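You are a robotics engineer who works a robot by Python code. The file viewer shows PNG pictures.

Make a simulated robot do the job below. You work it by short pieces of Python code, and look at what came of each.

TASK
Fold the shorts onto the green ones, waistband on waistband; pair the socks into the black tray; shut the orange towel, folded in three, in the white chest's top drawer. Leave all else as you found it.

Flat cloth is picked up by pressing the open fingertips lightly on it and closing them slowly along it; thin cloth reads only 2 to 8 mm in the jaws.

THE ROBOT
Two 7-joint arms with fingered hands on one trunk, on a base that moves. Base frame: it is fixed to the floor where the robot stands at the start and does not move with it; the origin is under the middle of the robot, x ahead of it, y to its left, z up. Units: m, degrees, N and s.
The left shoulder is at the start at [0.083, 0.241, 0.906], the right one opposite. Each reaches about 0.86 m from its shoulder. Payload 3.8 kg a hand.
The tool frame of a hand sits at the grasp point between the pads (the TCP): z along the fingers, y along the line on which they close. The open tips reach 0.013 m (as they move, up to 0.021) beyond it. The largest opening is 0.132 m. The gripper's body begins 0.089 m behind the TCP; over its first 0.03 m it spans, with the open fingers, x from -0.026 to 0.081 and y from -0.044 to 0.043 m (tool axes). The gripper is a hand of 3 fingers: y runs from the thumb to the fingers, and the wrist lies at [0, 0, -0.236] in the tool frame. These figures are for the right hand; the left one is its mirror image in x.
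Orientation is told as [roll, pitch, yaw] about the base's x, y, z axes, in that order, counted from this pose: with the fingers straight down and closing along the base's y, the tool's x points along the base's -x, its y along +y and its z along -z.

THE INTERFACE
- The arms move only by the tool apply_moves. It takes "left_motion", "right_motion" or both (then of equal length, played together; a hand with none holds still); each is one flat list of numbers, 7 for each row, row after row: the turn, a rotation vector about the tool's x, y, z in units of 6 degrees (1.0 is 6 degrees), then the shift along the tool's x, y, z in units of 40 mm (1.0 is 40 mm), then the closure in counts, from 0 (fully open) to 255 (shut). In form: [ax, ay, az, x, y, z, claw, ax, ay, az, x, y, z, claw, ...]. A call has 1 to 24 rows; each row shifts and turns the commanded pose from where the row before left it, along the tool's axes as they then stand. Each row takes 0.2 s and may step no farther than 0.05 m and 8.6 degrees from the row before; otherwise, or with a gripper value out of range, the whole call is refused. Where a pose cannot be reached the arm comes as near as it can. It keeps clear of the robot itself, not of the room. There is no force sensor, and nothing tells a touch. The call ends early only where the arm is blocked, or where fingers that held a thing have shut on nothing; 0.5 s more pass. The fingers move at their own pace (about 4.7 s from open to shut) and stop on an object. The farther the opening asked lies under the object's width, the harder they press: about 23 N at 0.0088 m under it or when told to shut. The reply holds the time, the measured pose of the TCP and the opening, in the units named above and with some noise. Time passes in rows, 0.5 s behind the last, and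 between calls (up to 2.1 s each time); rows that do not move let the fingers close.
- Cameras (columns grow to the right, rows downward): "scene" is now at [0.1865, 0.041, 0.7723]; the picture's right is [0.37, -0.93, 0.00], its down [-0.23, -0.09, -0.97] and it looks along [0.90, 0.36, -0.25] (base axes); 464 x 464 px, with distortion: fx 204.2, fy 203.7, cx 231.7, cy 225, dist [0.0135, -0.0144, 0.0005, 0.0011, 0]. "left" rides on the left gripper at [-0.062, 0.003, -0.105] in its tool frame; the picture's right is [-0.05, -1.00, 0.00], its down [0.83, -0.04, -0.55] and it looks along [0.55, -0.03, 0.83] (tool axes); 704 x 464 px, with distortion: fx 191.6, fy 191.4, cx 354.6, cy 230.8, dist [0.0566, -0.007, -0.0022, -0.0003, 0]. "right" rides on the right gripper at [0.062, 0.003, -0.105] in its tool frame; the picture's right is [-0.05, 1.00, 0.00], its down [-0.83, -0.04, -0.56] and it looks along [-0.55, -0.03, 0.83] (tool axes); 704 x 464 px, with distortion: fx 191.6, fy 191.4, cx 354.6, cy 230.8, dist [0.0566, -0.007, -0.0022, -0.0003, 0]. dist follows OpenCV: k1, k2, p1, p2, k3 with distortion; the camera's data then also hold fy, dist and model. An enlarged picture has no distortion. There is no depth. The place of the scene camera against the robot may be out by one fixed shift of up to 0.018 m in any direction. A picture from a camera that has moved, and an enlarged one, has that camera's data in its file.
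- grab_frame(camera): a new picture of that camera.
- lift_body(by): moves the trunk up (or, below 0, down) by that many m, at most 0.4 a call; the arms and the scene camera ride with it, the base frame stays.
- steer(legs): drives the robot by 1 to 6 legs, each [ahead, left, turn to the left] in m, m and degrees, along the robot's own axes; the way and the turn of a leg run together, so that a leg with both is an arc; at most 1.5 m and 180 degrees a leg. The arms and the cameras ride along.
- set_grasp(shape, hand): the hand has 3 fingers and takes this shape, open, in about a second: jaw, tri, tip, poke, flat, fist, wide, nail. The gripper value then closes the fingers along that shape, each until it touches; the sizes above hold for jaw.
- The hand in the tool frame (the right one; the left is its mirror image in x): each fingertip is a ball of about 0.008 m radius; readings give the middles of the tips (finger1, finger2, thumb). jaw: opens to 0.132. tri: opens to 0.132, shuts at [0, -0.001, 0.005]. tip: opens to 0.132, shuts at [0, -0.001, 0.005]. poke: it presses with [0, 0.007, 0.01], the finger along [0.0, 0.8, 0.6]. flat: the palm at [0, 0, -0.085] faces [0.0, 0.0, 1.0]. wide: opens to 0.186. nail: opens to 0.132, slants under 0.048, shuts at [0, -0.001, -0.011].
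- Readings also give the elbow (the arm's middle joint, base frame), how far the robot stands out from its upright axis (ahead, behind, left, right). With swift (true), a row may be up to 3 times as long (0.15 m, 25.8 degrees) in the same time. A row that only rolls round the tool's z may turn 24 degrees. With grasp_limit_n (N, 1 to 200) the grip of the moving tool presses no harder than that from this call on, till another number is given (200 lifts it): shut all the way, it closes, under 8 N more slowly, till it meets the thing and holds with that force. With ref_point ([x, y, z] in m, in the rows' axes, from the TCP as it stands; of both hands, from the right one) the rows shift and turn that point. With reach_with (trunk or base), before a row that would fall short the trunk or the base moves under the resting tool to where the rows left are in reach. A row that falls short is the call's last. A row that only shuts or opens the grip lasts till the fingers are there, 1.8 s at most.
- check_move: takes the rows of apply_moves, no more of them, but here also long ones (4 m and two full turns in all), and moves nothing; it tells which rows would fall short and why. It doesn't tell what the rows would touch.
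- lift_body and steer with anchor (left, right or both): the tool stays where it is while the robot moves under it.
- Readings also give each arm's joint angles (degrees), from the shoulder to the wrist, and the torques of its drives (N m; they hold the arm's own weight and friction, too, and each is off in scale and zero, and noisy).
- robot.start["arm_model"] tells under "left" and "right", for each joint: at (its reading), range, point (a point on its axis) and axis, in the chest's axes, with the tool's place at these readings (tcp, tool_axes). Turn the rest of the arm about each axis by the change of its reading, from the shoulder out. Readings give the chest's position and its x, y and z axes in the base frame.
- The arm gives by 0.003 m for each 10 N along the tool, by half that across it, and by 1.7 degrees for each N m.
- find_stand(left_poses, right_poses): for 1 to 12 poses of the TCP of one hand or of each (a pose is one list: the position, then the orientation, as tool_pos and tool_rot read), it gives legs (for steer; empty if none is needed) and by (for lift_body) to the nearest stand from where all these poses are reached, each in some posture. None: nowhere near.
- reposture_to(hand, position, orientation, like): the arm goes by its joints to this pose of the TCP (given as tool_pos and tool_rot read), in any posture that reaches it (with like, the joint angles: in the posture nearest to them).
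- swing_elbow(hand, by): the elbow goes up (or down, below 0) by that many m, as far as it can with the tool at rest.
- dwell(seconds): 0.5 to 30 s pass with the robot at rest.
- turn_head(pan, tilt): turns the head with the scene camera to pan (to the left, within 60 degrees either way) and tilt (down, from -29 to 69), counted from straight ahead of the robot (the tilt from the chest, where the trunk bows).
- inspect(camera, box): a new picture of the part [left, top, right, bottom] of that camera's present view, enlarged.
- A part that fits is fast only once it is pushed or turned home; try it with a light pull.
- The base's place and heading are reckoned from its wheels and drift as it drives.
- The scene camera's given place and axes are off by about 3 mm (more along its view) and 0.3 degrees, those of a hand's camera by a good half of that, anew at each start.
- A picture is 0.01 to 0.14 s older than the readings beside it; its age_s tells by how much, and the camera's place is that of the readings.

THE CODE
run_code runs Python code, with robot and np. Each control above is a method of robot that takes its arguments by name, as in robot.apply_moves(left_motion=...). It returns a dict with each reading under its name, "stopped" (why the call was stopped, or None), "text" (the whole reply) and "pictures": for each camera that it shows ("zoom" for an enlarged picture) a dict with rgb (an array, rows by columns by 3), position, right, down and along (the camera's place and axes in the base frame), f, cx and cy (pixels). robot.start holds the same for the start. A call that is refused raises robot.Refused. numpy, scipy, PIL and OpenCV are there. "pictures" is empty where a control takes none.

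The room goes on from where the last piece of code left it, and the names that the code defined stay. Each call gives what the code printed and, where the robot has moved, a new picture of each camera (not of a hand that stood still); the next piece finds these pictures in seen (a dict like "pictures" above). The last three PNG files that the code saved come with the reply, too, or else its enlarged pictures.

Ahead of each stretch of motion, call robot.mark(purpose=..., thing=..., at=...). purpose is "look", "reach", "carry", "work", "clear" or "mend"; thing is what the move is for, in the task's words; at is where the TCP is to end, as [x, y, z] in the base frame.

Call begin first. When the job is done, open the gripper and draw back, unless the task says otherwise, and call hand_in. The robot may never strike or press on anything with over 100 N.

Request:
begin()

```text
The code runs in /workdir/runs/start0.
clock: 0.0
left_tool_pos: [0.389, 0.4397, 0.8034]
left_tool_rot: [0.5, 0.2, 0.0]
left_width: 0.1319
left_shape: jaw
left_fingertips: [[-0.0128, 0.0738, 0.0048], [0.0121, 0.0739, 0.0049], [-0.0002, -0.0746, 0.0039]]
left_joint angles: [-48.6, 97.8, 101.6, 114.1, -72.0, 98.9, -61.6]
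left_joint torques: [2.73, -0.33, 6.96, -1.69, 0.0, -0.01, 0.08]
left_elbow: [0.1191, 0.5529, 0.986]
right_tool_pos: [0.477, -0.0049, 0.8335]
right_tool_rot: [0.0, 0.2, 0.1]
right_width: 0.1319
right_shape: jaw
right_fingertips: [[0.0124, 0.0741, 0.0055], [-0.012, 0.0741, 0.0048], [-0.0002, -0.0758, 0.0038]]
right_joint angles: [143.6, 47.8, -74.2, 98.4, 110.4, -97.6, -5.7]
right_joint torques: [19.3, 3.82, 4.56, -1.29, 0.11, -0.02, -0.02]
right_elbow: [0.421, -0.295, 1.0201]
trunk travel left (down, up): [-0.198, 0.284]
robot x, y, heading: [-0.0002, 0.0023, 0.1]
stands out: [0.52, 0.3, 0.62, 0.35]
chest position: [0.0756, -0.0, 0.9044]
chest axes: [[0.7844, 0.0, -0.6202], [0.0, 1.0, 0.0], [0.6202, 0.0, 0.7844]]
head pan, tilt: [21.7, 14.4]
at 0 s; pictures: scene, right, left
```

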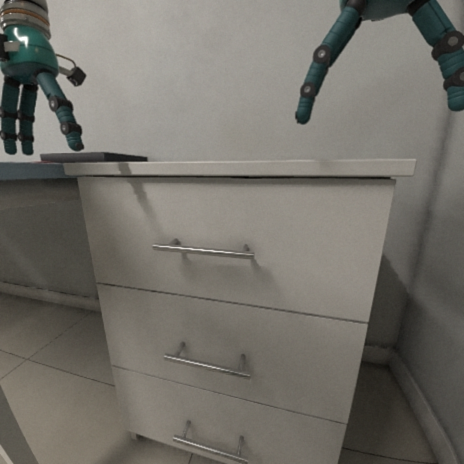

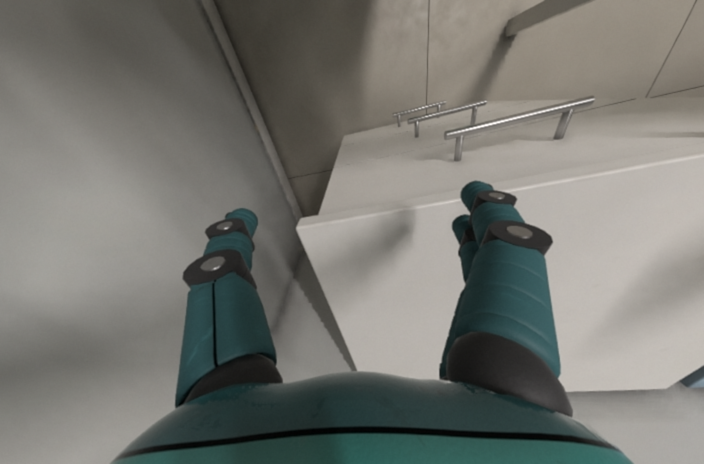

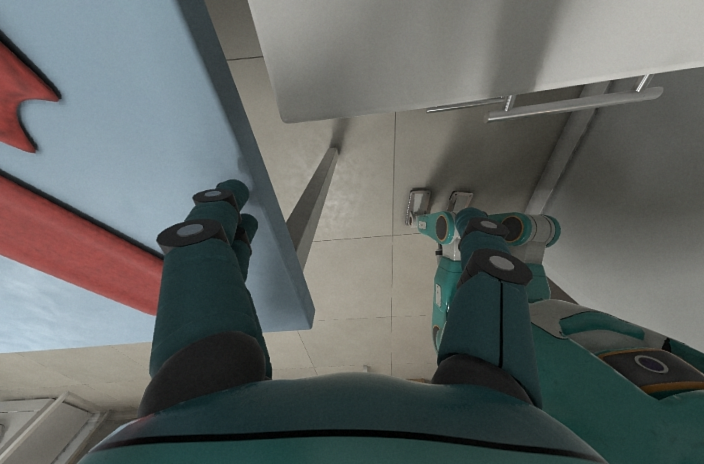

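```python
import json
s=robot.start
for k,v in s.items():
    if k=='pictures':
        for c,p in v.items():
            print(c,{a:(b if a!='rgb' else b.shape) for a,b in p.items()})
    else: print(k,':',v)
print([m for m in dir(robot) if not m.startswith('_')])
import os; print(os.getcwd())
```

```text
stopped : None
text : clock: 0.0
left_tool_pos: [0.389, 0.4397, 0.8034]
left_tool_rot: [0.5, 0.2, 0.0]
left_width: 0.1319
left_shape: jaw
left_fingertips: [[-0.0128, 0.0738, 0.0048], [0.0121, 0.0739, 0.0049], [-0.0002, -0.0746, 0.0039]]
left_joint angles: [-48.6, 97.8, 101.6, 114.1, -72.0, 98.9, -61.6]
left_joint torques: [2.73, -0.33, 6.96, -1.69, 0.0, -0.01, 0.08]
left_elbow: [0.1191, 0.5529, 0.986]
right_tool_pos: [0.477, -0.0049, 0.8335]
right_tool_rot: [0.0, 0.2, 0.1]
right_width: 0.1319
right_shape: jaw
right_fingertips: [[0.0124, 0.0741, 0.0055], [-0.012, 0.0741, 0.0048], [-0.0002, -0.0758, 0.0038]]
right_joint angles: [143.6, 47.8, -74.2, 98.4, 110.4, -97.6, -5.7]
right_joint torques: [19.3, 3.82, 4.56, -1.29, 0.11, -0.02, -0.02]
right_elbow: [0.421, -0.295, 1.0201]
trunk travel left (down, up): [-0.198, 0.284]
robot x, y, heading: [-0.0002, 0.0023, 0.1]
stands out: [0.52, 0.3, 0.62, 0.35]
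chest position: [0.0756, -0.0, 0.9044]
chest axes: [[0.7844, 0.0, -0.6202], [0.0, 1.0, 0.0], [0.6202, 0.0, 0.7844]]
head pan, tilt: [21.7, 14.4]
clock : 0.0
left_tool_pos : [0.389, 0.4397, 0.8034]
left_tool_rot : [0.5, 0.2, 0.0]
left_width : 0.1319
left_shape : jaw
left_fingertips : [[-0.0128, 0.0738, 0.0048], [0.0121, 0.0739, 0.0049], [-0.0002, -0.0746, 0.0039]]
left_joint angles : [-48.6, 97.8, 101.6, 114.1, -72.0, 98.9, -61.6]
left_joint torques : [2.73, -0.33, 6.96, -1.69, 0.0, -0.01, 0.08]
left_elbow : [0.1191, 0.5529, 0.986]
right_tool_pos : [0.477, -0.0049, 0.8335]
right_tool_rot : [0.0, 0.2, 0.1]
right_width : 0.1319
right_shape : jaw
right_fingertips : [[0.0124, 0.0741, 0.0055], [-0.012, 0.0741, 0.0048], [-0.0002, -0.0758, 0.0038]]
right_joint angles : [143.6, 47.8, -74.2, 98.4, 110.4, -97.6, -5.7]
right_joint torques : [19.3, 3.82, 4.56, -1.29, 0.11, -0.02, -0.02]
right_elbow : [0.421, -0.295, 1.0201]
trunk travel left (down, up) : [-0.198, 0.284]
robot x, y, heading : [-0.0002, 0.0023, 0.1]
stands out : [0.52, 0.3, 0.62, 0.35]
chest position : [0.0756, -0.0, 0.9044]
chest axes : [[0.7844, 0.0, -0.6202], [0.0, 1.0, 0.0], [0.6202, 0.0, 0.7844]]
head pan, tilt : [21.7, 14.4]
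scene {'position': array([0.1865, 0.041 , 0.7723]), 'right': array([ 0.3691, -0.9294,  0.    ]), 'down': array([-0.231 , -0.0917, -0.9686]), 'along': array([ 0.9002,  0.3576, -0.2485]), 'f': 204.2, 'cx': 231.7, 'cy': 225.0, 'fy': 203.7, 'dist': array([ 0.0135, -0.0144,  0.0005,  0.0011,  0.    ]), 'model': 'radial', 'age_s': 0.049, 'rgb': (464, 464, 3)}
right {'position': array([ 0.4172, -0.0019,  0.9393]), 'right': array([0.0492, 0.9988, 0.0011]), 'down': array([ 0.8318, -0.0416,  0.5537]), 'along': array([ 0.553 , -0.0264, -0.8327]), 'f': 191.6, 'cx': 354.6, 'cy': 230.8, 'fy': 191.4, 'dist': array([ 0.0566, -0.007 , -0.0022, -0.0003,  0.    ]), 'model': 'radial', 'age_s': 0.035, 'rgb': (464, 704, 3)}
left {'position': array([0.4505, 0.4416, 0.9085]), 'right': array([ 0.0525, -0.9986, -0.0092]), 'down': array([-0.8299, -0.0488,  0.5558]), 'along': array([-0.5555, -0.0215, -0.8313]), 'f': 191.6, 'cx': 354.6, 'cy': 230.8, 'fy': 191.4, 'dist': array([ 0.0566, -0.007 , -0.0022, -0.0003,  0.    ]), 'model': 'radial', 'age_s': 0.038, 'rgb': (464, 704, 3)}
arm_model : {'left': {'at': [-48.58, 97.84, 101.6, 114.11, -72.02, 98.88, -61.57], 'range': [[-66.0, 170.0], [-23.0, 147.0], [-147.0, 147.0], [2.0, 144.0], [-164.0, 164.0], [-115.0, 115.0], [-172.0, 172.0]], 'point': [[0.02, 0.1739, 0.0], [0.0047, 0.2409, 0.0066], [-0.0071, 0.3351, 0.0249], [-0.0171, 0.5526, 0.0912], [0.043, 0.5329, 0.1684], [0.1624, 0.4374, 0.3009], [0.1963, 0.4378, 0.2577]], 'axis': [[0.0, -0.9553, -0.2955], [0.6616, 0.2216, -0.7163], [0.1218, -0.9744, -0.1889], [0.7968, 0.2095, -0.5667], [-0.5899, 0.4724, -0.6549], [0.3701, 0.879, 0.3007], [-0.618, -0.0088, 0.7861]], 'slides': [False, False, False, False, False, False, False], 'tcp': [0.3084, 0.4394, 0.1151], 'tool_axes': [[-0.7862, 0.0008, -0.618], [-0.0048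, 1.0, 0.0074], [0.618, 0.0088, -0.7861]]}, 'right': {'at': [143.56, 47.79, -74.16, 98.45, 110.43, -97.56, -5.73], 'range': [[-66.0, 170.0], [-23.0, 147.0], [-147.0, 147.0], [2.0, 144.0], [-164.0, 164.0], [-115.0, 115.0], [-172.0, 172.0]], 'point': [[0.02, -0.1739, 0.0], [0.0321, -0.232, 0.0352], [0.0816, -0.2593, 0.1137], [0.199, -0.2946, 0.3054], [0.2139, -0.2047, 0.3461], [0.2129, -0.0051, 0.3793], [0.2469, -0.0051, 0.336]], 'axis': [[0.0, -0.9553, 0.2955], [0.8045, -0.1755, -0.5674], [0.5112, -0.2816, 0.812], [-0.8565, -0.0887, 0.5085], [-0.0047, 0.9864, 0.1642], [0.7826, -0.0986, 0.6146], [0.6177, 0.0006, -0.7864]], 'slides': [False, False, False, False, False, False, False], 'tcp': [0.3589, -0.005, 0.1934], 'tool_axes': [[-0.7864, -0.0012, -0.6177], [-0.0013, 1.0, -0.0003], [0.6177, 0.0006, -0.7864]]}}
['Refused', 'start']
/workdir/runs/start0
at 0 s; pictures: none, as the robot has not moved
```

```python
import numpy as np, cv2, pickle
from scipy.spatial.transform import Rotation as Rot
from PIL import Image
np.set_printoptions(precision=4,suppress=True,linewidth=150)
R0=np.diag([-1.,1.,-1.])
def rpy2R(r): return Rot.from_euler('xyz',r,degrees=True).as_matrix()@R0
def R2rpy(R): return Rot.from_matrix(R@R0.T).as_euler('xyz',degrees=True)
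def Kof(p): return np.array([[p['f'],0,p['cx']],[0,p.get('fy',p['f']),p['cy']],[0,0,1.]])
def Dof(p):
    d=p.get('dist',None)
    return np.zeros(5) if d is None else np.array(d,float)
def Rc(p): return np.array([p['right'],p['down'],p['along']]).T
def ray(p,u,v):
    n=cv2.undistortPointsIter(np.array([[[u,v]]],float),Kof(p),Dof(p),None,None,(3,100,1e-9))[0,0]
    d=Rc(p)@np.array([n[0],n[1],1.]); return np.array(p['position']),d/np.linalg.norm(d)
def onz(p,u,v,z):
    o,d=ray(p,u,v); return o+d*(z-o[2])/d[2]
def proj(p,P):
    P=np.atleast_2d(np.array(P,float)); c=(P-p['position'])@Rc(p)
    return cv2.projectPoints(c.reshape(-1,1,3),np.zeros(3),np.zeros(3),Kof(p),Dof(p))[0].reshape(-1,2)
def tri(*obs):
    A=np.zeros((3,3));b=np.zeros(3);rs=[]
    for p,u,v in obs:
        o,d=ray(p,u,v);M=np.eye(3)-np.outer(d,d);A+=M;b+=M@o;rs.append((o,M))
    X=np.linalg.solve(A,b); return X,[round(float(np.linalg.norm(M@(X-o))),4) for o,M in rs]
def save(p,name,scale=1):
    im=p['rgb'] if isinstance(p,dict) else p
    if scale!=1: im=cv2.resize(im,None,fx=scale,fy=scale,interpolation=cv2.INTER_CUBIC)
    Image.fromarray(im).save(name)
S={'last':robot.start}
def st(r,full=False):
    S['last']=r
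    ks=['clock','stopped','left_tool_pos','left_tool_rot','left_width','right_tool_pos','right_tool_rot','right_width','robot x, y, heading','trunk travel left (down, up)']
    if full: print(r['text'])
    else: print({k:r.get(k) for k in ks})
    return r
P0=robot.start['pictures']
robot.mark(purpose='look',thing='the table with the laundry',at=[0.389,0.44,1.08])
r=st(robot.lift_body(by=0.28),True)
r=st(robot.turn_head(pan=55,tilt=30))
P1=r['pictures']
print(P1.keys())
```

```text
clock: 4.0
left_tool_pos: [0.389, 0.44, 1.0812]
left_tool_rot: [0.4, 0.3, -0.1]
left_width: 0.1319
left_shape: jaw
left_fingertips: [[-0.0128, 0.0738, 0.0048], [0.0121, 0.0739, 0.0049], [-0.0002, -0.0746, 0.0039]]
left_joint angles: [-25.8, 127.3, 31.6, 95.8, -57.6, 80.3, -73.9]
left_joint torques: [8.83, 6.39, 6.67, -2.83, -0.04, 0.06, 0.11]
left_elbow: [0.099, 0.496, 1.354]
right_tool_pos: [0.4776, -0.005, 1.1103]
right_tool_rot: [0.1, 0.6, 0.2]
right_width: 0.1319
right_shape: jaw
right_fingertips: [[0.0124, 0.0741, 0.0055], [-0.012, 0.0741, 0.0048], [-0.0002, -0.0758, 0.0038]]
right_joint angles: [101.9, 29.6, -55.7, 75.0, 92.8, -109.5, -21.9]
right_joint torques: [22.22, 6.18, 4.55, 0.28, 0.11, -0.07, 0.01]
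right_elbow: [0.3481, -0.2541, 1.2468]
trunk travel left (down, up): [-0.478, 0.004]
robot x, y, heading: [-0.0001, 0.0023, 0.1]
stands out: [0.53, 0.28, 0.57, 0.33]
chest position: [-0.0142, 0.0002, 1.1811]
chest axes: [[0.9903, -0.0001, -0.1391], [0.0, 1.0, -0.0001], [0.1391, 0.0, 0.9903]]
head pan, tilt: [21.7, 14.4]
{'clock': 5.3, 'stopped': None, 'left_tool_pos': [0.3885, 0.4396, 1.0828], 'left_tool_rot': [0.4, 0.1, -0.1], 'left_width': 0.1319, 'right_tool_pos': [0.4772, -0.0048, 1.1124], 'right_tool_rot': [0.2, 0.4, 0.2], 'right_width': 0.1319, 'robot x, y, heading': [-0.0002, 0.0023, 0.1], 'trunk travel left (down, up)': [-0.478, 0.004]}
dict_keys([])
at 5 s; pictures: scene, right, left
```

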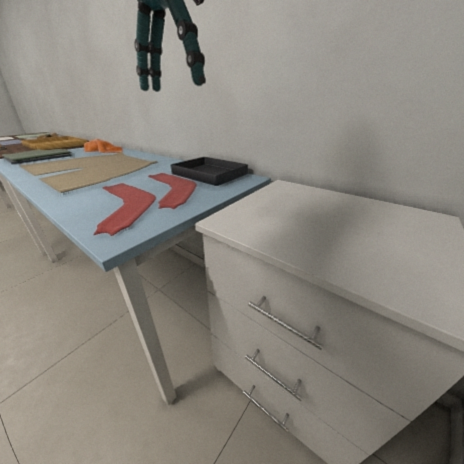

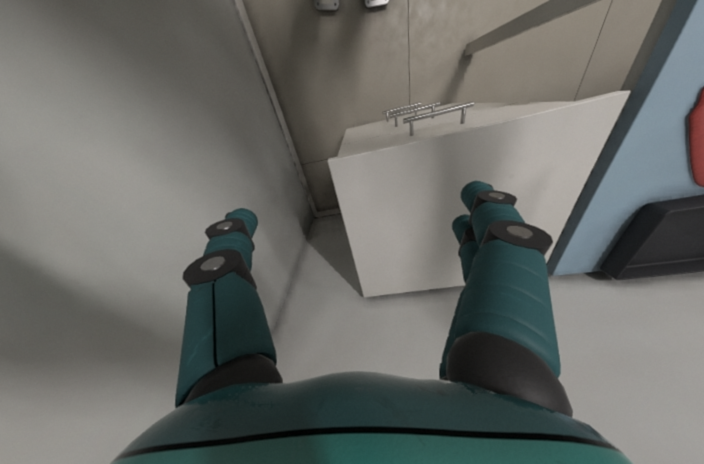

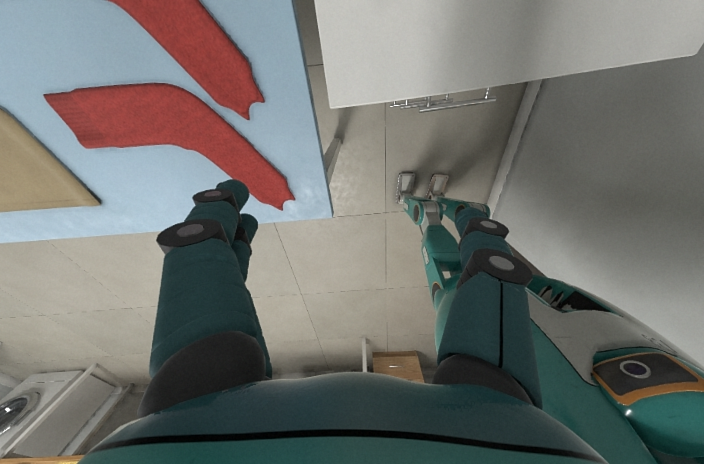

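```python
P1=dict(seen)
for c,p in P1.items(): print(c,{a:b for a,b in p.items() if a!='rgb'})
z=robot.inspect(camera='scene',box=[0,110,150,230])
z1=z['pictures']['zoom']; save(z1,'a.png')
z=robot.inspect(camera='scene',box=[70,130,290,290])
z2=z['pictures']['zoom']; save(z2,'b.png')
print({a:(b if a!='rgb' else b.shape) for a,b in z1.items()})
```

```text
scene {'position': array([0.1821, 0.0761, 1.0546]), 'right': array([ 0.7174, -0.6966,  0.    ]), 'down': array([-0.348 , -0.3584, -0.8663]), 'along': array([ 0.6035,  0.6215, -0.4996]), 'f': 204.2, 'cx': 231.7, 'cy': 225.0, 'fy': 203.7, 'dist': array([ 0.0135, -0.0144,  0.0005,  0.0011,  0.    ]), 'model': 'radial', 'age_s': 0.029}
right {'position': array([ 0.4176, -0.002 ,  1.2186]), 'right': array([0.0474, 0.9989, 0.003 ]), 'down': array([ 0.8336, -0.0412,  0.5509]), 'along': array([ 0.5504, -0.0236, -0.8346]), 'f': 191.6, 'cx': 354.6, 'cy': 230.8, 'fy': 191.4, 'dist': array([ 0.0566, -0.007 , -0.0022, -0.0003,  0.    ]), 'model': 'radial', 'age_s': 0.048}
left {'position': array([0.4501, 0.442 , 1.188 ]), 'right': array([ 0.0513, -0.9986, -0.0085]), 'down': array([-0.8303, -0.0474,  0.5553]), 'along': array([-0.555 , -0.0215, -0.8316]), 'f': 191.6, 'cx': 354.6, 'cy': 230.8, 'fy': 191.4, 'dist': array([ 0.0566, -0.007 , -0.0022, -0.0003,  0.    ]), 'model': 'radial', 'age_s': 0.052}
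{'position': array([0.1821, 0.0761, 1.0546]), 'right': array([ 0.7174, -0.6966,  0.    ]), 'down': array([-0.348 , -0.3584, -0.8663]), 'along': array([ 0.6035,  0.6215, -0.4996]), 'f': 609.6, 'cx': 707.7, 'cy': 400.5, 'age_s': 0.029, 'rgb': (464, 464, 3)}
at 5 s; pictures: a.png, b.png
```

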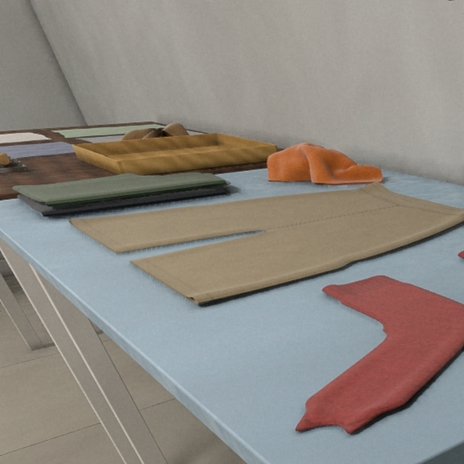

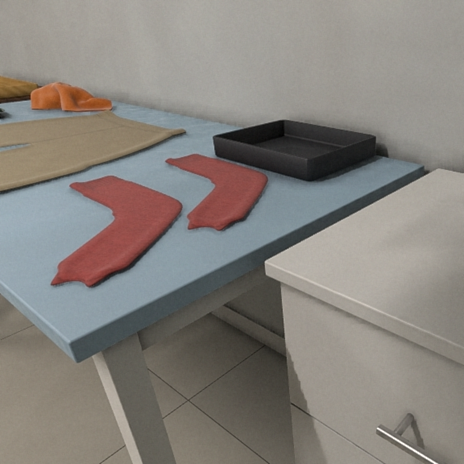

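```python
X,e=tri((P1['scene'],104,263),(P1['left'],331,217),(z2,71,343));print('table corner',X,e)
X,e=tri((P1['scene'],104,263),(P1['left'],331,217),(P0['left'],311,329));print('table corner',X,e)
X,e=tri((P1['scene'],196,224),(P1['left'],330,108),(P0['left'],283,122),(P1['right'],629,91));print('chest FL',X,e)
X,e=tri((P0['scene'],415,159),(P1['right'],328,158),(P0['right'],297,226));print('chest FR',X,e)
X,e=tri((P1['scene'],250,303),(P0['scene'],153,246),(P0['right'],594,100));print('handle L',X,e)
X,e=tri((P1['scene'],321,348),(P0['scene'],254,256),(P0['right'],446,135));print('handle R',X,e)
zt=0.75
for n,(p,u,v) in dict(tc=(z2,71,343),tback=(z2,424,167),tfl=(z1,0,232),sockA_toe=(z2,52,284),sockA_cuff=(z2,90,182),sh1=(z1,197,305),sh2=(z1,131,262),sh3=(z1,115,251),sh4=(z1,70,220),w1=(z1,380,183),w2=(z2,185,131),towel=(z1,268,180),towel2=(z1,382,181),st1=(z1,44,215),st2=(z1,237,191),tray=(z2,307,181),tray2=(z2,215,156),tray3=(z2,375,157)).items():
    print(n,onz(p,u,v,zt))
```

```text
table corner [0.2183 0.4897 0.7805] [0.0023, 0.0028, 0.0006]
table corner [0.218  0.487  0.7808] [0.0017, 0.0045, 0.0038]
chest FL [0.4389 0.4832 0.7824] [0.0052, 0.0057, 0.0014, 0.0041]
chest FR [ 0.5111 -0.0639  0.7873] [0.0055, 0.0026, 0.0035]
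handle L [0.4384 0.2804 0.6532] [0.0018, 0.0021, 0.0014]
handle R [0.4615 0.1163 0.6521] [0.0008, 0.0017, 0.0012]
tc [0.223  0.5354 0.75  ]
tback [1.0022 0.6449 0.75  ]
tfl [0.0262 1.8667 0.75  ]
sockA_toe [0.241  0.6815 0.75  ]
sockA_cuff [0.4101 1.0746 0.75  ]
sh1 [0.2298 1.1318 0.75  ]
sh2 [0.186  1.4462 0.75  ]
sh3 [0.1729 1.5471 0.75  ]
sh4 [0.1271 1.9009 0.75  ]
w1 [0.7289 1.873  0.75  ]
w2 [0.7733 1.3705 0.75  ]
towel [0.5287 2.1263 0.75  ]
towel2 [0.7429 1.8984 0.75  ]
st1 [0.0896 1.998  0.75  ]
st2 [0.4373 2.0112 0.75  ]
tray [0.7436 0.7595 0.75  ]
tray2 [0.7    1.0647 0.75  ]
tray3 [0.9815 0.7792 0.75  ]
at 5 s; pictures: none, as the robot has not moved
```

```python
def ortho(p,x0,x1,y0,y1,z,res=0.002,F=None,grid=0.1):
    # picture: up = +x, left = +y (in frame F=(ox,oy,deg) if given)
    xs=np.arange(x1,x0,-res);ys=np.arange(y1,y0,-res)
    Xg,Yg=np.meshgrid(xs,ys,indexing='ij')
    Xw,Yw=Xg,Yg
    if F is not None:
        a=np.radians(F[2]);Xw=F[0]+np.cos(a)*Xg-np.sin(a)*Yg;Yw=F[1]+np.sin(a)*Xg+np.cos(a)*Yg
    P=np.stack([Xw,Yw,np.full_like(Xg,z)],-1).reshape(-1,3)
    c=(P-p['position'])@Rc(p)
    zz=np.maximum(c[:,2],1e-6);x=c[:,0]/zz;y=c[:,1]/zz
    k1,k2,p1,p2,k3=Dof(p);r2=x*x+y*y;rad=1+k1*r2+k2*r2**2+k3*r2**3
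    xd=x*rad+2*p1*x*y+p2*(r2+2*x*x);yd=y*rad+p1*(r2+2*y*y)+2*p2*x*y
    K=Kof(p);u=K[0,0]*xd+K[0,2];v=K[1,1]*yd+K[1,2]
    bad=(c[:,2]<0.01)|(r2>(5 if p['rgb'].shape[1]>600 else 3.2));u[bad]=-10;v[bad]=-10
    im=cv2.remap(p['rgb'],u.reshape(Xg.shape).astype('f4'),v.reshape(Xg.shape).astype('f4'),cv2.INTER_CUBIC)
    im=np.ascontiguousarray(im)
    if grid:
        ov=im.copy()
        for gx in np.arange(np.ceil(x0/grid-1e-6)*grid,x1,grid):
            i=int(round((x1-gx)/res));cv2.line(ov,(0,i),(im.shape[1],i),(255,255,0),1);cv2.putText(im,'%.2f'%gx,(2,i-2),0,0.4,(255,255,0),1);cv2.putText(ov,'%.2f'%gx,(2,i-2),0,0.4,(255,255,0),1)
        for gy in np.arange(np.ceil(y0/grid-1e-6)*grid,y1,grid):
            j=int(round((y1-gy)/res));cv2.line(ov,(j,0),(j,im.shape[0]),(255,255,0),1);cv2.putText(im,'%.2f'%gy,(j+2,12),0,0.4,(255,255,0),1);cv2.putText(ov,'%.2f'%gy,(j+2,12),0,0.4,(255,255,0),1)
        im=cv2.addWeighted(im,0.7,ov,0.3,0)
    return im
ZT=0.781
save(ortho(P1['scene'],-0.2,1.1,-0.2,2.6,ZT,0.0025,grid=0.2),'a.png')
save(ortho(P1['left'],-0.2,1.1,-0.2,1.6,ZT,0.002,grid=0.2),'b.png')
save(ortho(z1,-0.2,1.1,0.4,2.8,ZT,0.0025,grid=0.2),'c.png')
```

```text
at 5 s; pictures: a.png, b.png, c.png
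```

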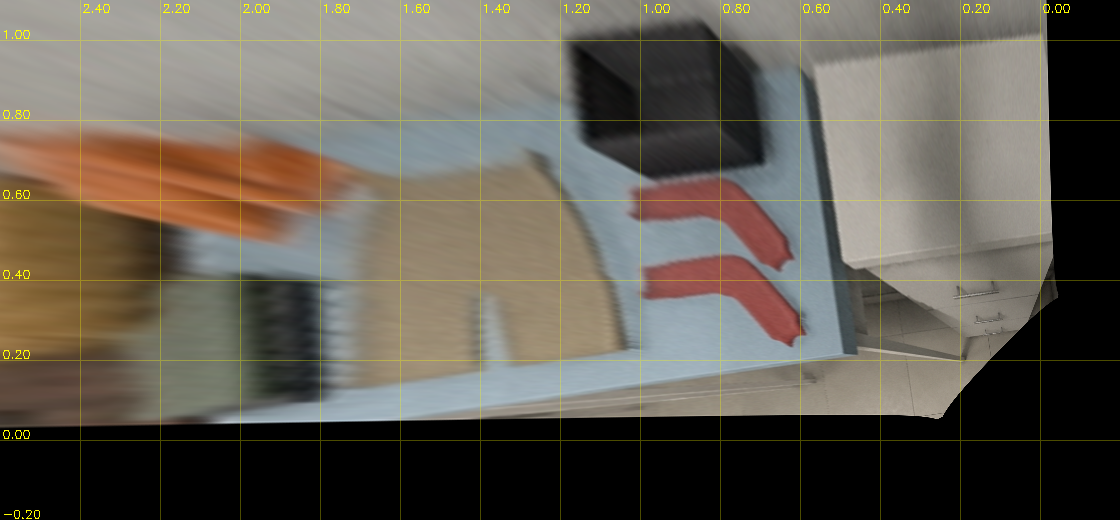

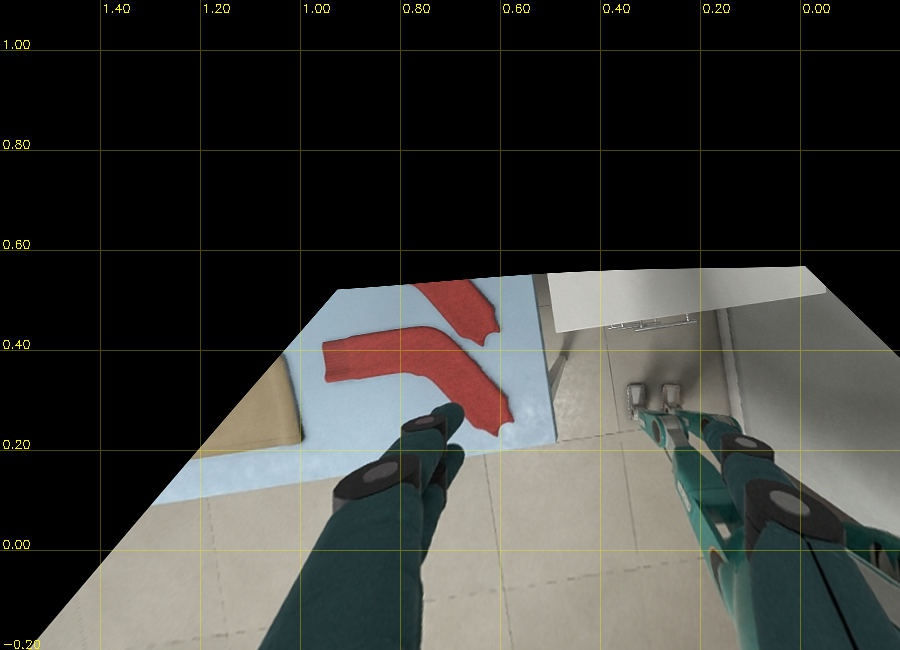

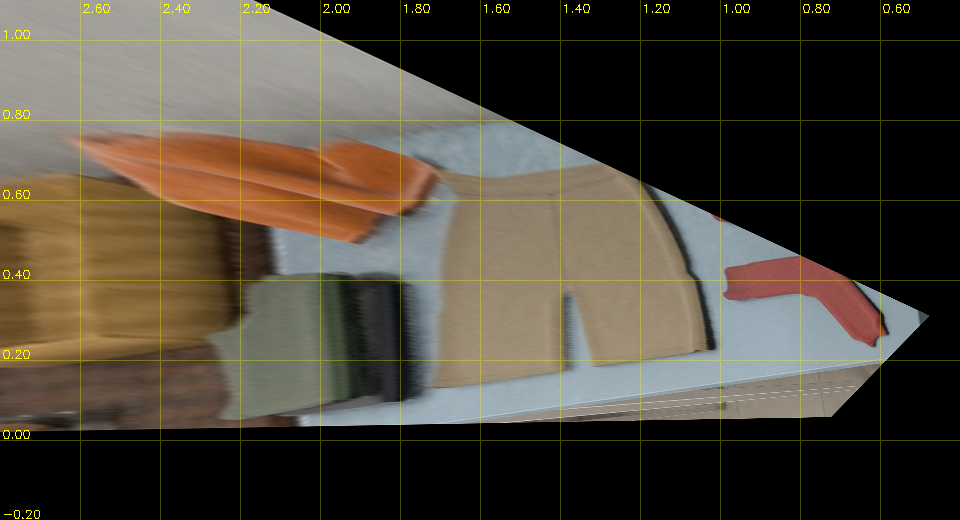

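```python
TF=(0.218,0.487,8.3)
def T2W(X,Y,z=None,F=None):
    F=F or TF
    a=np.radians(F[2]);p=[F[0]+np.cos(a)*X-np.sin(a)*Y,F[1]+np.sin(a)*X+np.cos(a)*Y]
    return np.array(p if z is None else p+[z])
def W2T(P,F=None):
    F=F or TF
    a=np.radians(F[2]);dx,dy=P[0]-F[0],P[1]-F[1]
    return np.array([np.cos(a)*dx+np.sin(a)*dy,-np.sin(a)*dx+np.cos(a)*dy]+list(P[2:]))
save(ortho(z1,-0.1,0.8,0,2.0,ZT,0.002,F=TF,grid=0.1),'c.png')
for X in (0.1,0.4,0.55,0.65):
    pl=list(T2W(X,1.1,0.79))+[0,0,8.3]; pr=list(T2W(X,0.7,0.79))+[0,0,8.3]
    try:
        r=robot.find_stand(left_poses=[pl],right_poses=[pr]); print(X,r['text'])
    except Exception as e: print(e)
z=robot.inspect(camera='left',box=[380,150,700,464]);save(z['pictures']['zoom'],'a.png')
```

```text
0.1 legs: [[0.075, 0.975, 0.0]]
by: 0.0
0.4 legs: [[0.0, 1.2, 0.0]]
by: -0.1
0.55 legs: None
by: None
0.65 legs: None
by: None
at 5 s; pictures: scene, c.png, a.png
```

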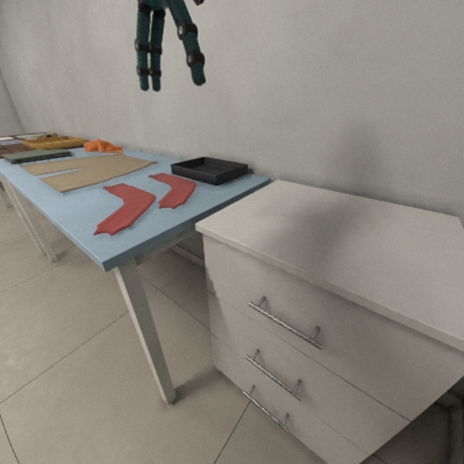

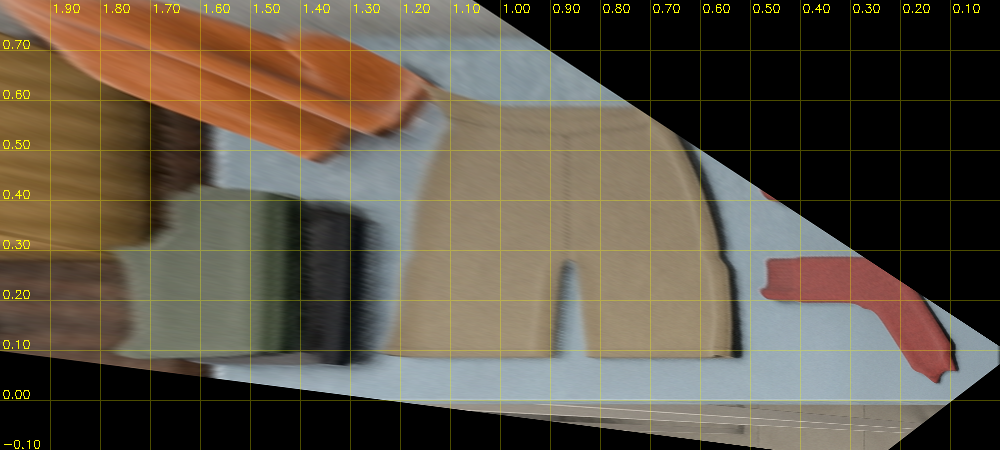

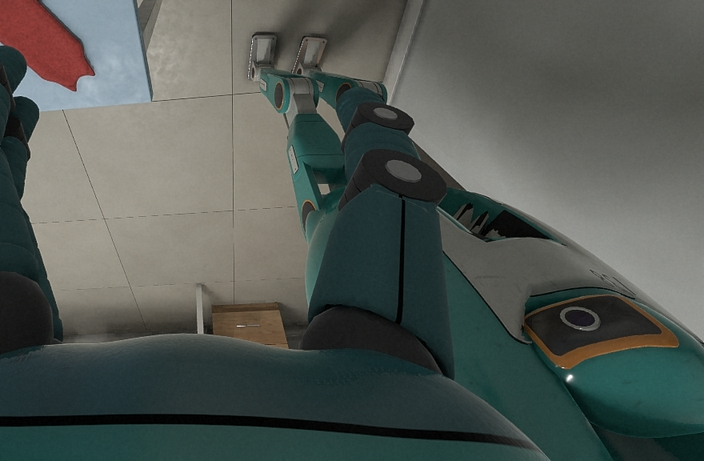

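```python
def base(): 
    b=S['last']['robot x, y, heading']; return b
def leg_to(x,y,h,frm=None):
    bx,by,bh=frm if frm is not None else base()
    th=np.radians(h-bh);a=np.radians(bh)+th/2
    k=1 if abs(th)<1e-6 else (th/2)/np.sin(th/2)
    dx,dy=x-bx,y-by
    return [float(k*(np.cos(a)*dx+np.sin(a)*dy)),float(k*(-np.sin(a)*dx+np.cos(a)*dy)),float(h-bh)]
w1=list(T2W(-0.29,-0.1))+[8.3]; w2=list(T2W(-0.29,0.98))+[8.3]
legs=[leg_to(*w1),leg_to(*w2,frm=w1)];print(w1,w2,legs)
robot.mark(purpose='reach',thing='the shorts',at=list(T2W(0.1,1.42,1.08)))
r=st(robot.steer(legs=legs),True)
r=st(robot.turn_head(pan=10,tilt=32))
```

```text
[np.float64(-0.05452685872990382), np.float64(0.3461841228028208), 8.3] [np.float64(-0.21043155581095488), np.float64(1.414871974997308), 8.3] [[-0.029020270155182753, 0.3472356830800008, 8.200000000000001], [0.0, 1.08, 0.0]]
clock: 18.1
left_tool_pos: [0.1144, 1.9081, 1.0831]
left_tool_rot: [0.4, 0.1, 8.1]
left_width: 0.1319
left_shape: jaw
left_fingertips: [[-0.0128, 0.0738, 0.0048], [0.0121, 0.0739, 0.0049], [-0.0002, -0.0746, 0.0039]]
left_joint angles: [-25.4, 127.1, 31.7, 95.9, -57.8, 80.5, -73.7]
left_joint torques: [8.39, 6.95, 6.41, -3.24, 0.01, -0.05, 0.09]
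left_elbow: [-0.1819, 1.9229, 1.354]
right_tool_pos: [0.265, 1.4811, 1.1134]
right_tool_rot: [0.1, 0.3, 8.4]
right_width: 0.1319
right_shape: jaw
right_fingertips: [[0.0124, 0.0741, 0.0055], [-0.012, 0.0741, 0.0048], [-0.0002, -0.0758, 0.0038]]
right_joint angles: [102.2, 29.7, -55.6, 75.2, 92.9, -109.6, -21.7]
right_joint torques: [21.6, 6.06, 4.36, 0.16, 0.11, -0.01, -0.02]
right_elbow: [0.1729, 1.215, 1.249]
trunk travel left (down, up): [-0.478, 0.003]
robot x, y, heading: [-0.21, 1.4171, 8.2]
stands out: [0.53, 0.28, 0.57, 0.33]
chest position: [-0.2219, 1.4156, 1.1808]
chest axes: [[0.9802, 0.1415, -0.1388], [-0.1429, 0.9897, -0.0001], [0.1374, 0.02, 0.9903]]
head pan, tilt: [45.9, 30.0]
{'clock': 19.5, 'stopped': None, 'left_tool_pos': [0.1144, 1.9079, 1.0831], 'left_tool_rot': [0.4, 0.1, 8.1], 'left_width': 0.1319, 'right_tool_pos': [0.265, 1.4808, 1.1134], 'right_tool_rot': [0.2, 0.3, 8.4], 'right_width': 0.1319, 'robot x, y, heading': [-0.21, 1.4169, 8.2], 'trunk travel left (down, up)': [-0.478, 0.003]}
at 20 s; pictures: scene, right, left
```

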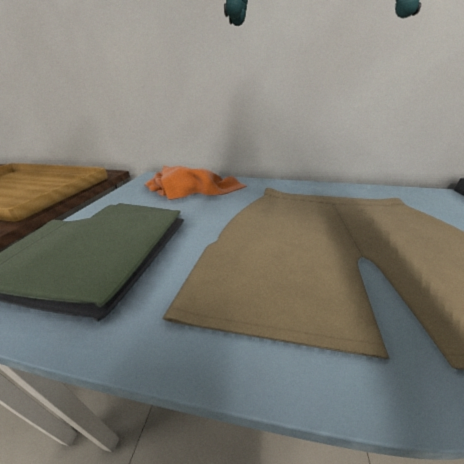

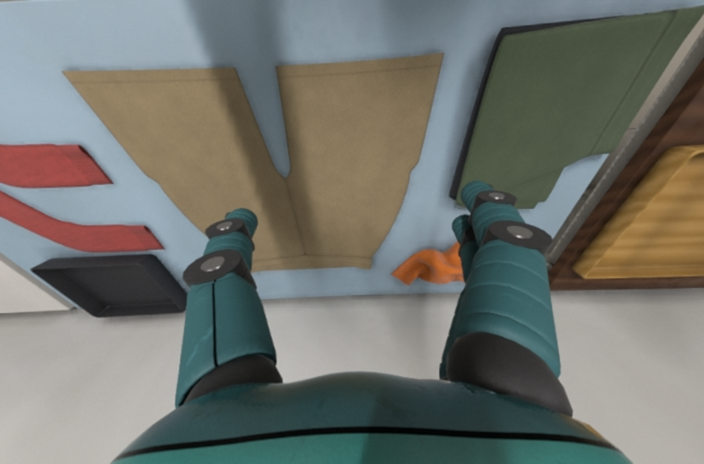

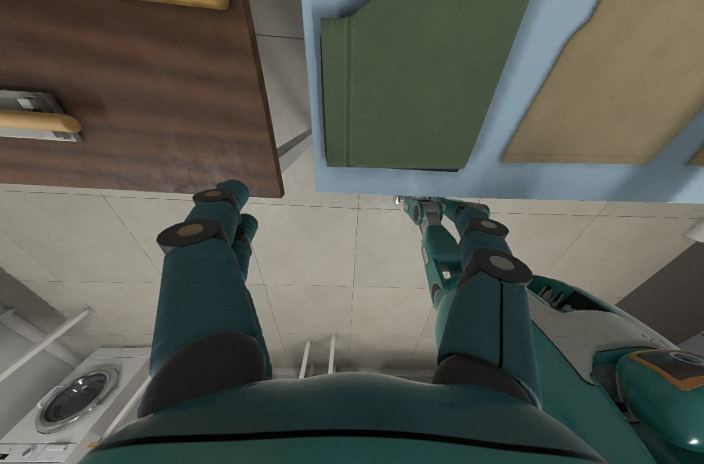

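```python
P2=dict(seen)
save(ortho(P2['right'],-0.1,0.8,0.0,1.7,ZT,0.0015,F=TF),'a.png')
save(ortho(P2['left'],-0.1,0.5,0.8,1.7,ZT,0.001,F=TF),'b.png')
save(ortho(P2['scene'],-0.1,0.8,0.5,1.7,ZT,0.0015,F=TF),'c.png')
```

```text
at 20 s; pictures: a.png, b.png, c.png
```

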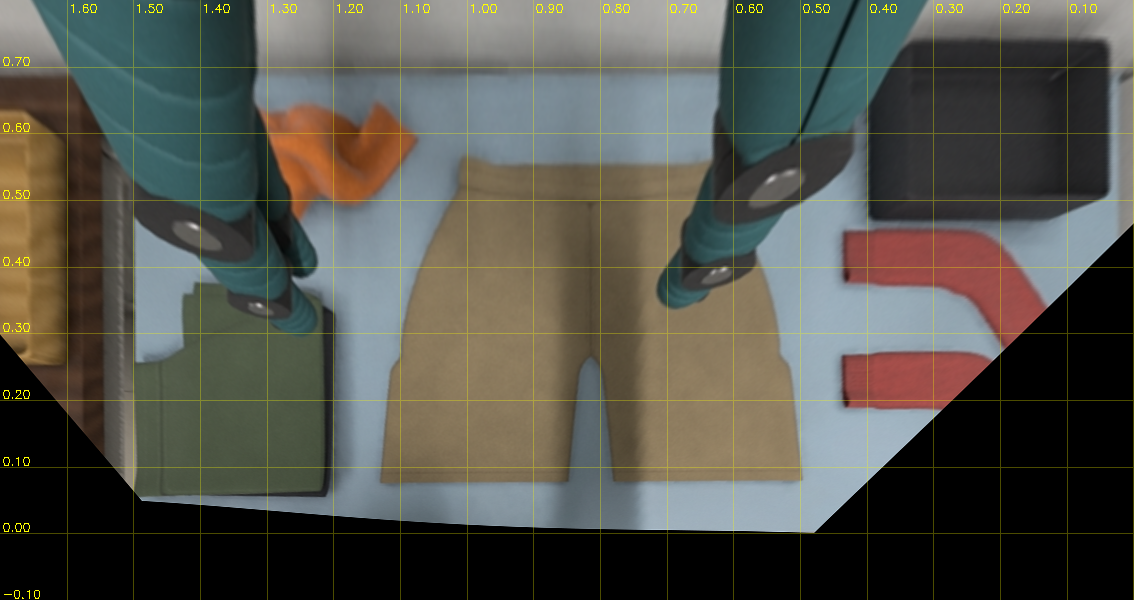

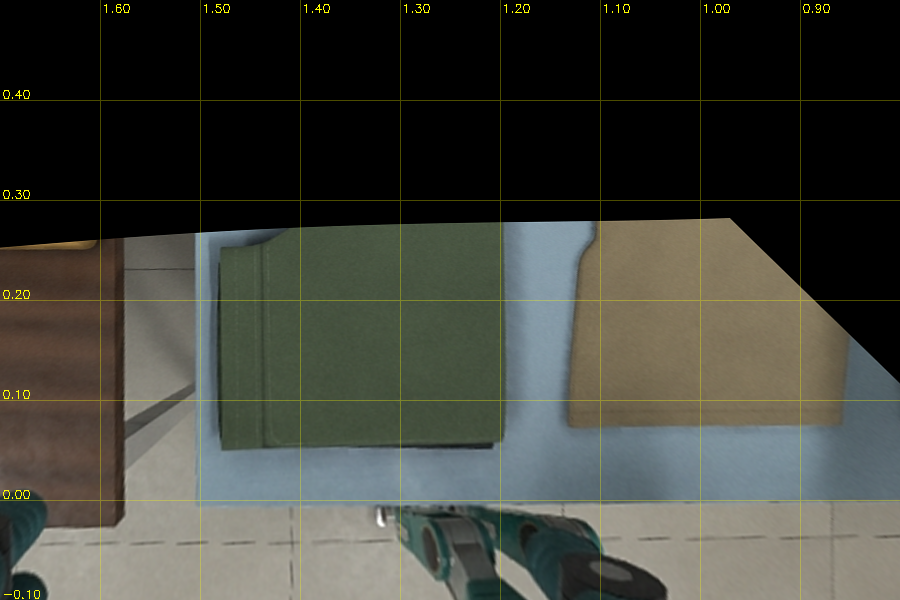

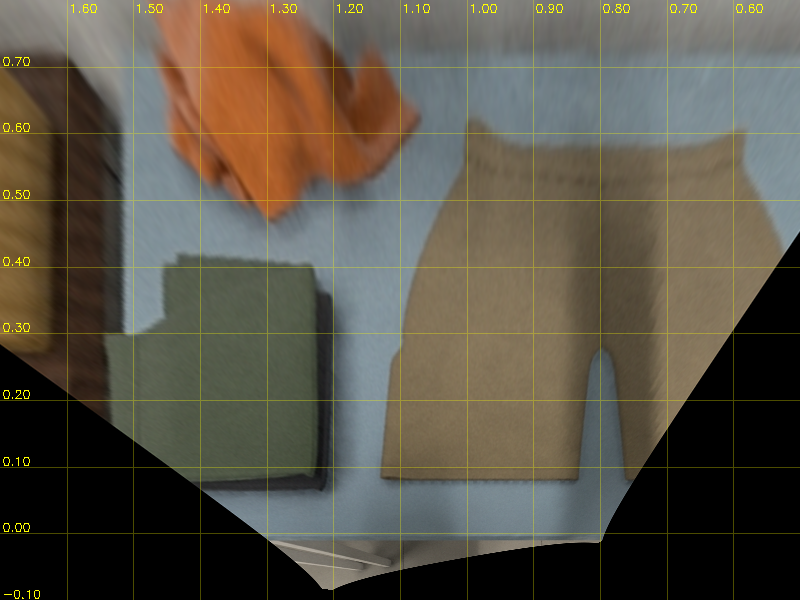

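```python
def zoom(cam,box,name,scale=1):
    z=robot.inspect(camera=cam,box=box)['pictures']['zoom'];save(z,name,scale);return z
z3=zoom('scene',[0,170,200,370],'a.png',2)
z4=zoom('scene',[135,125,255,245],'b.png',2)
z5=zoom('left',[290,0,560,200],'c.png',1.5)
```

```text
at 20 s; pictures: a.png, b.png, c.png
```

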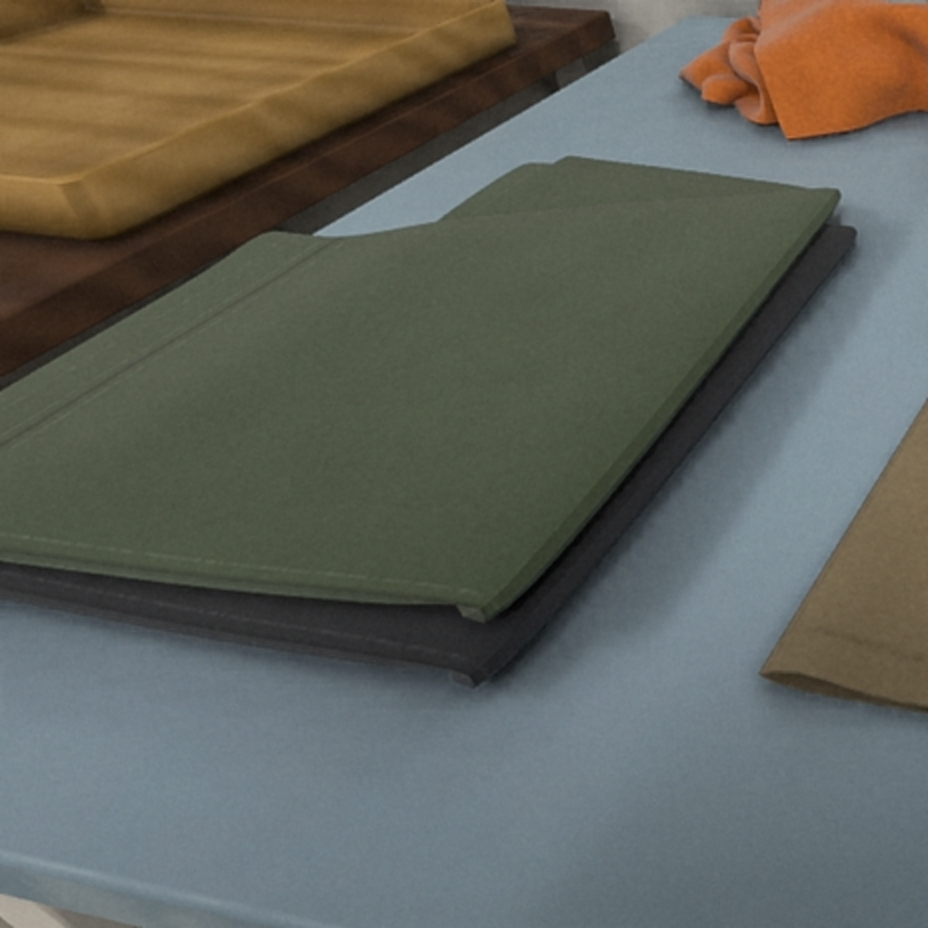

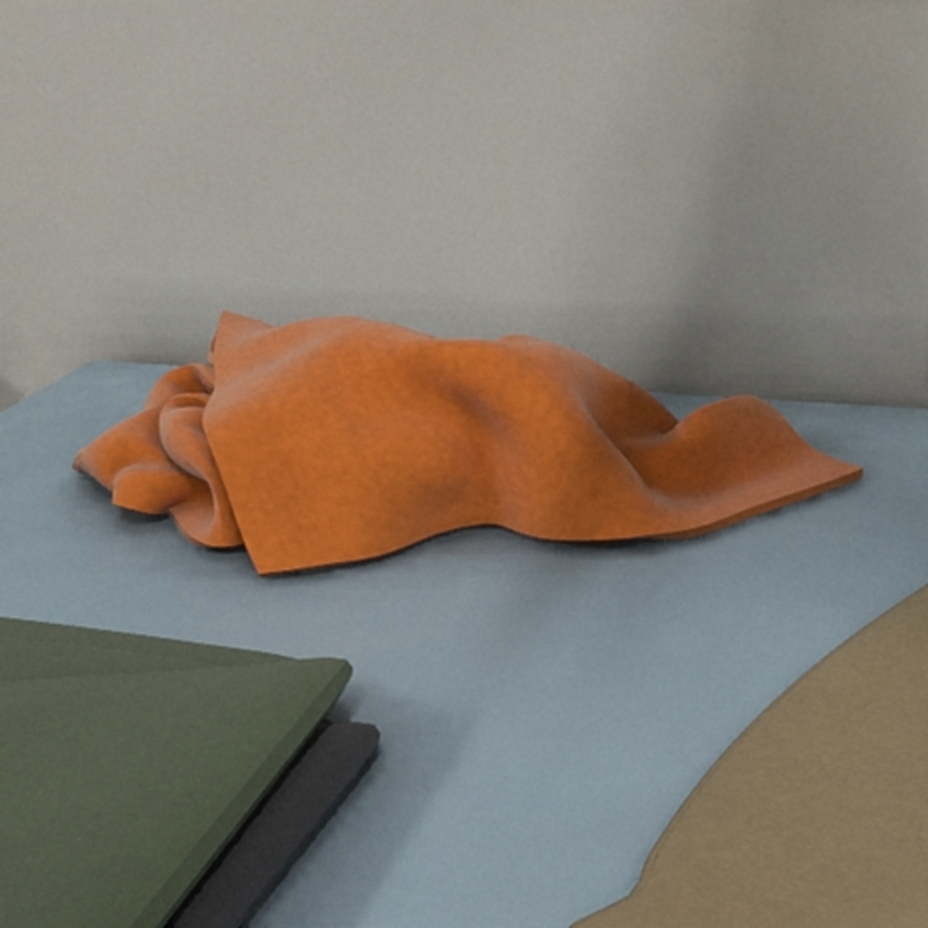

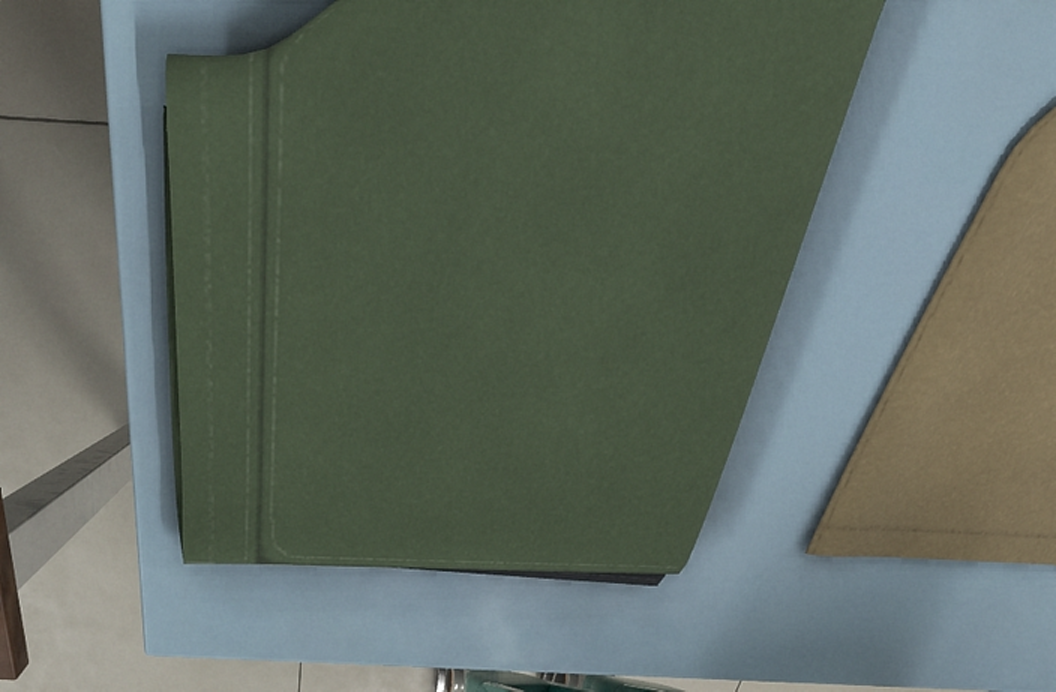

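```python
z6=zoom('right',[380,20,560,140],'a.png',1.5)
z7=zoom('right',[200,30,380,150],'b.png',1.5)
z8=zoom('left',[480,80,704,230],'c.png',1.5)
AM=robot.start['arm_model']
def fk(h,q):
    m=AM[h];R=np.eye(3);t=np.zeros(3);pts=[];axs=[]
    for i in range(7):
        a=np.array(m['axis'][i]);a=a/np.linalg.norm(a);p=np.array(m['point'][i])
        pts.append(R@p+t);axs.append(R@a)
        Ri=Rot.from_rotvec(a*np.radians(q[i]-m['at'][i])).as_matrix()
        t=R@(p-Ri@p)+t;R=R@Ri
    return R@np.array(m['tcp'])+t,R@np.array(m['tool_axes']).T,np.array(pts),np.array(axs)
def chest(r=None):
    r=r or S['last'];return np.array(r['chest position']),np.array(r['chest axes']).T
r=S['last']
for h in('left','right'):
    p,R,pts,_=fk(h,r[h+'_joint angles']);c,C=chest()
    print(c+C@p,r[h+'_tool_pos'],R2rpy(C@R),r[h+'_tool_rot'],c+C@pts[3])
```

```text
[0.1147 1.9079 1.0835] [0.1144, 1.9079, 1.0831] [ 0.4457 -0.0084  8.1371] [0.4, 0.1, 8.1] [-0.1818  1.9231  1.3538]
[0.2653 1.4808 1.1137] [0.265, 1.4808, 1.1134] [0.2027 0.2937 8.4019] [0.2, 0.3, 8.4] [0.1729 1.2149 1.2486]
at 20 s; pictures: a.png, b.png, c.png
```

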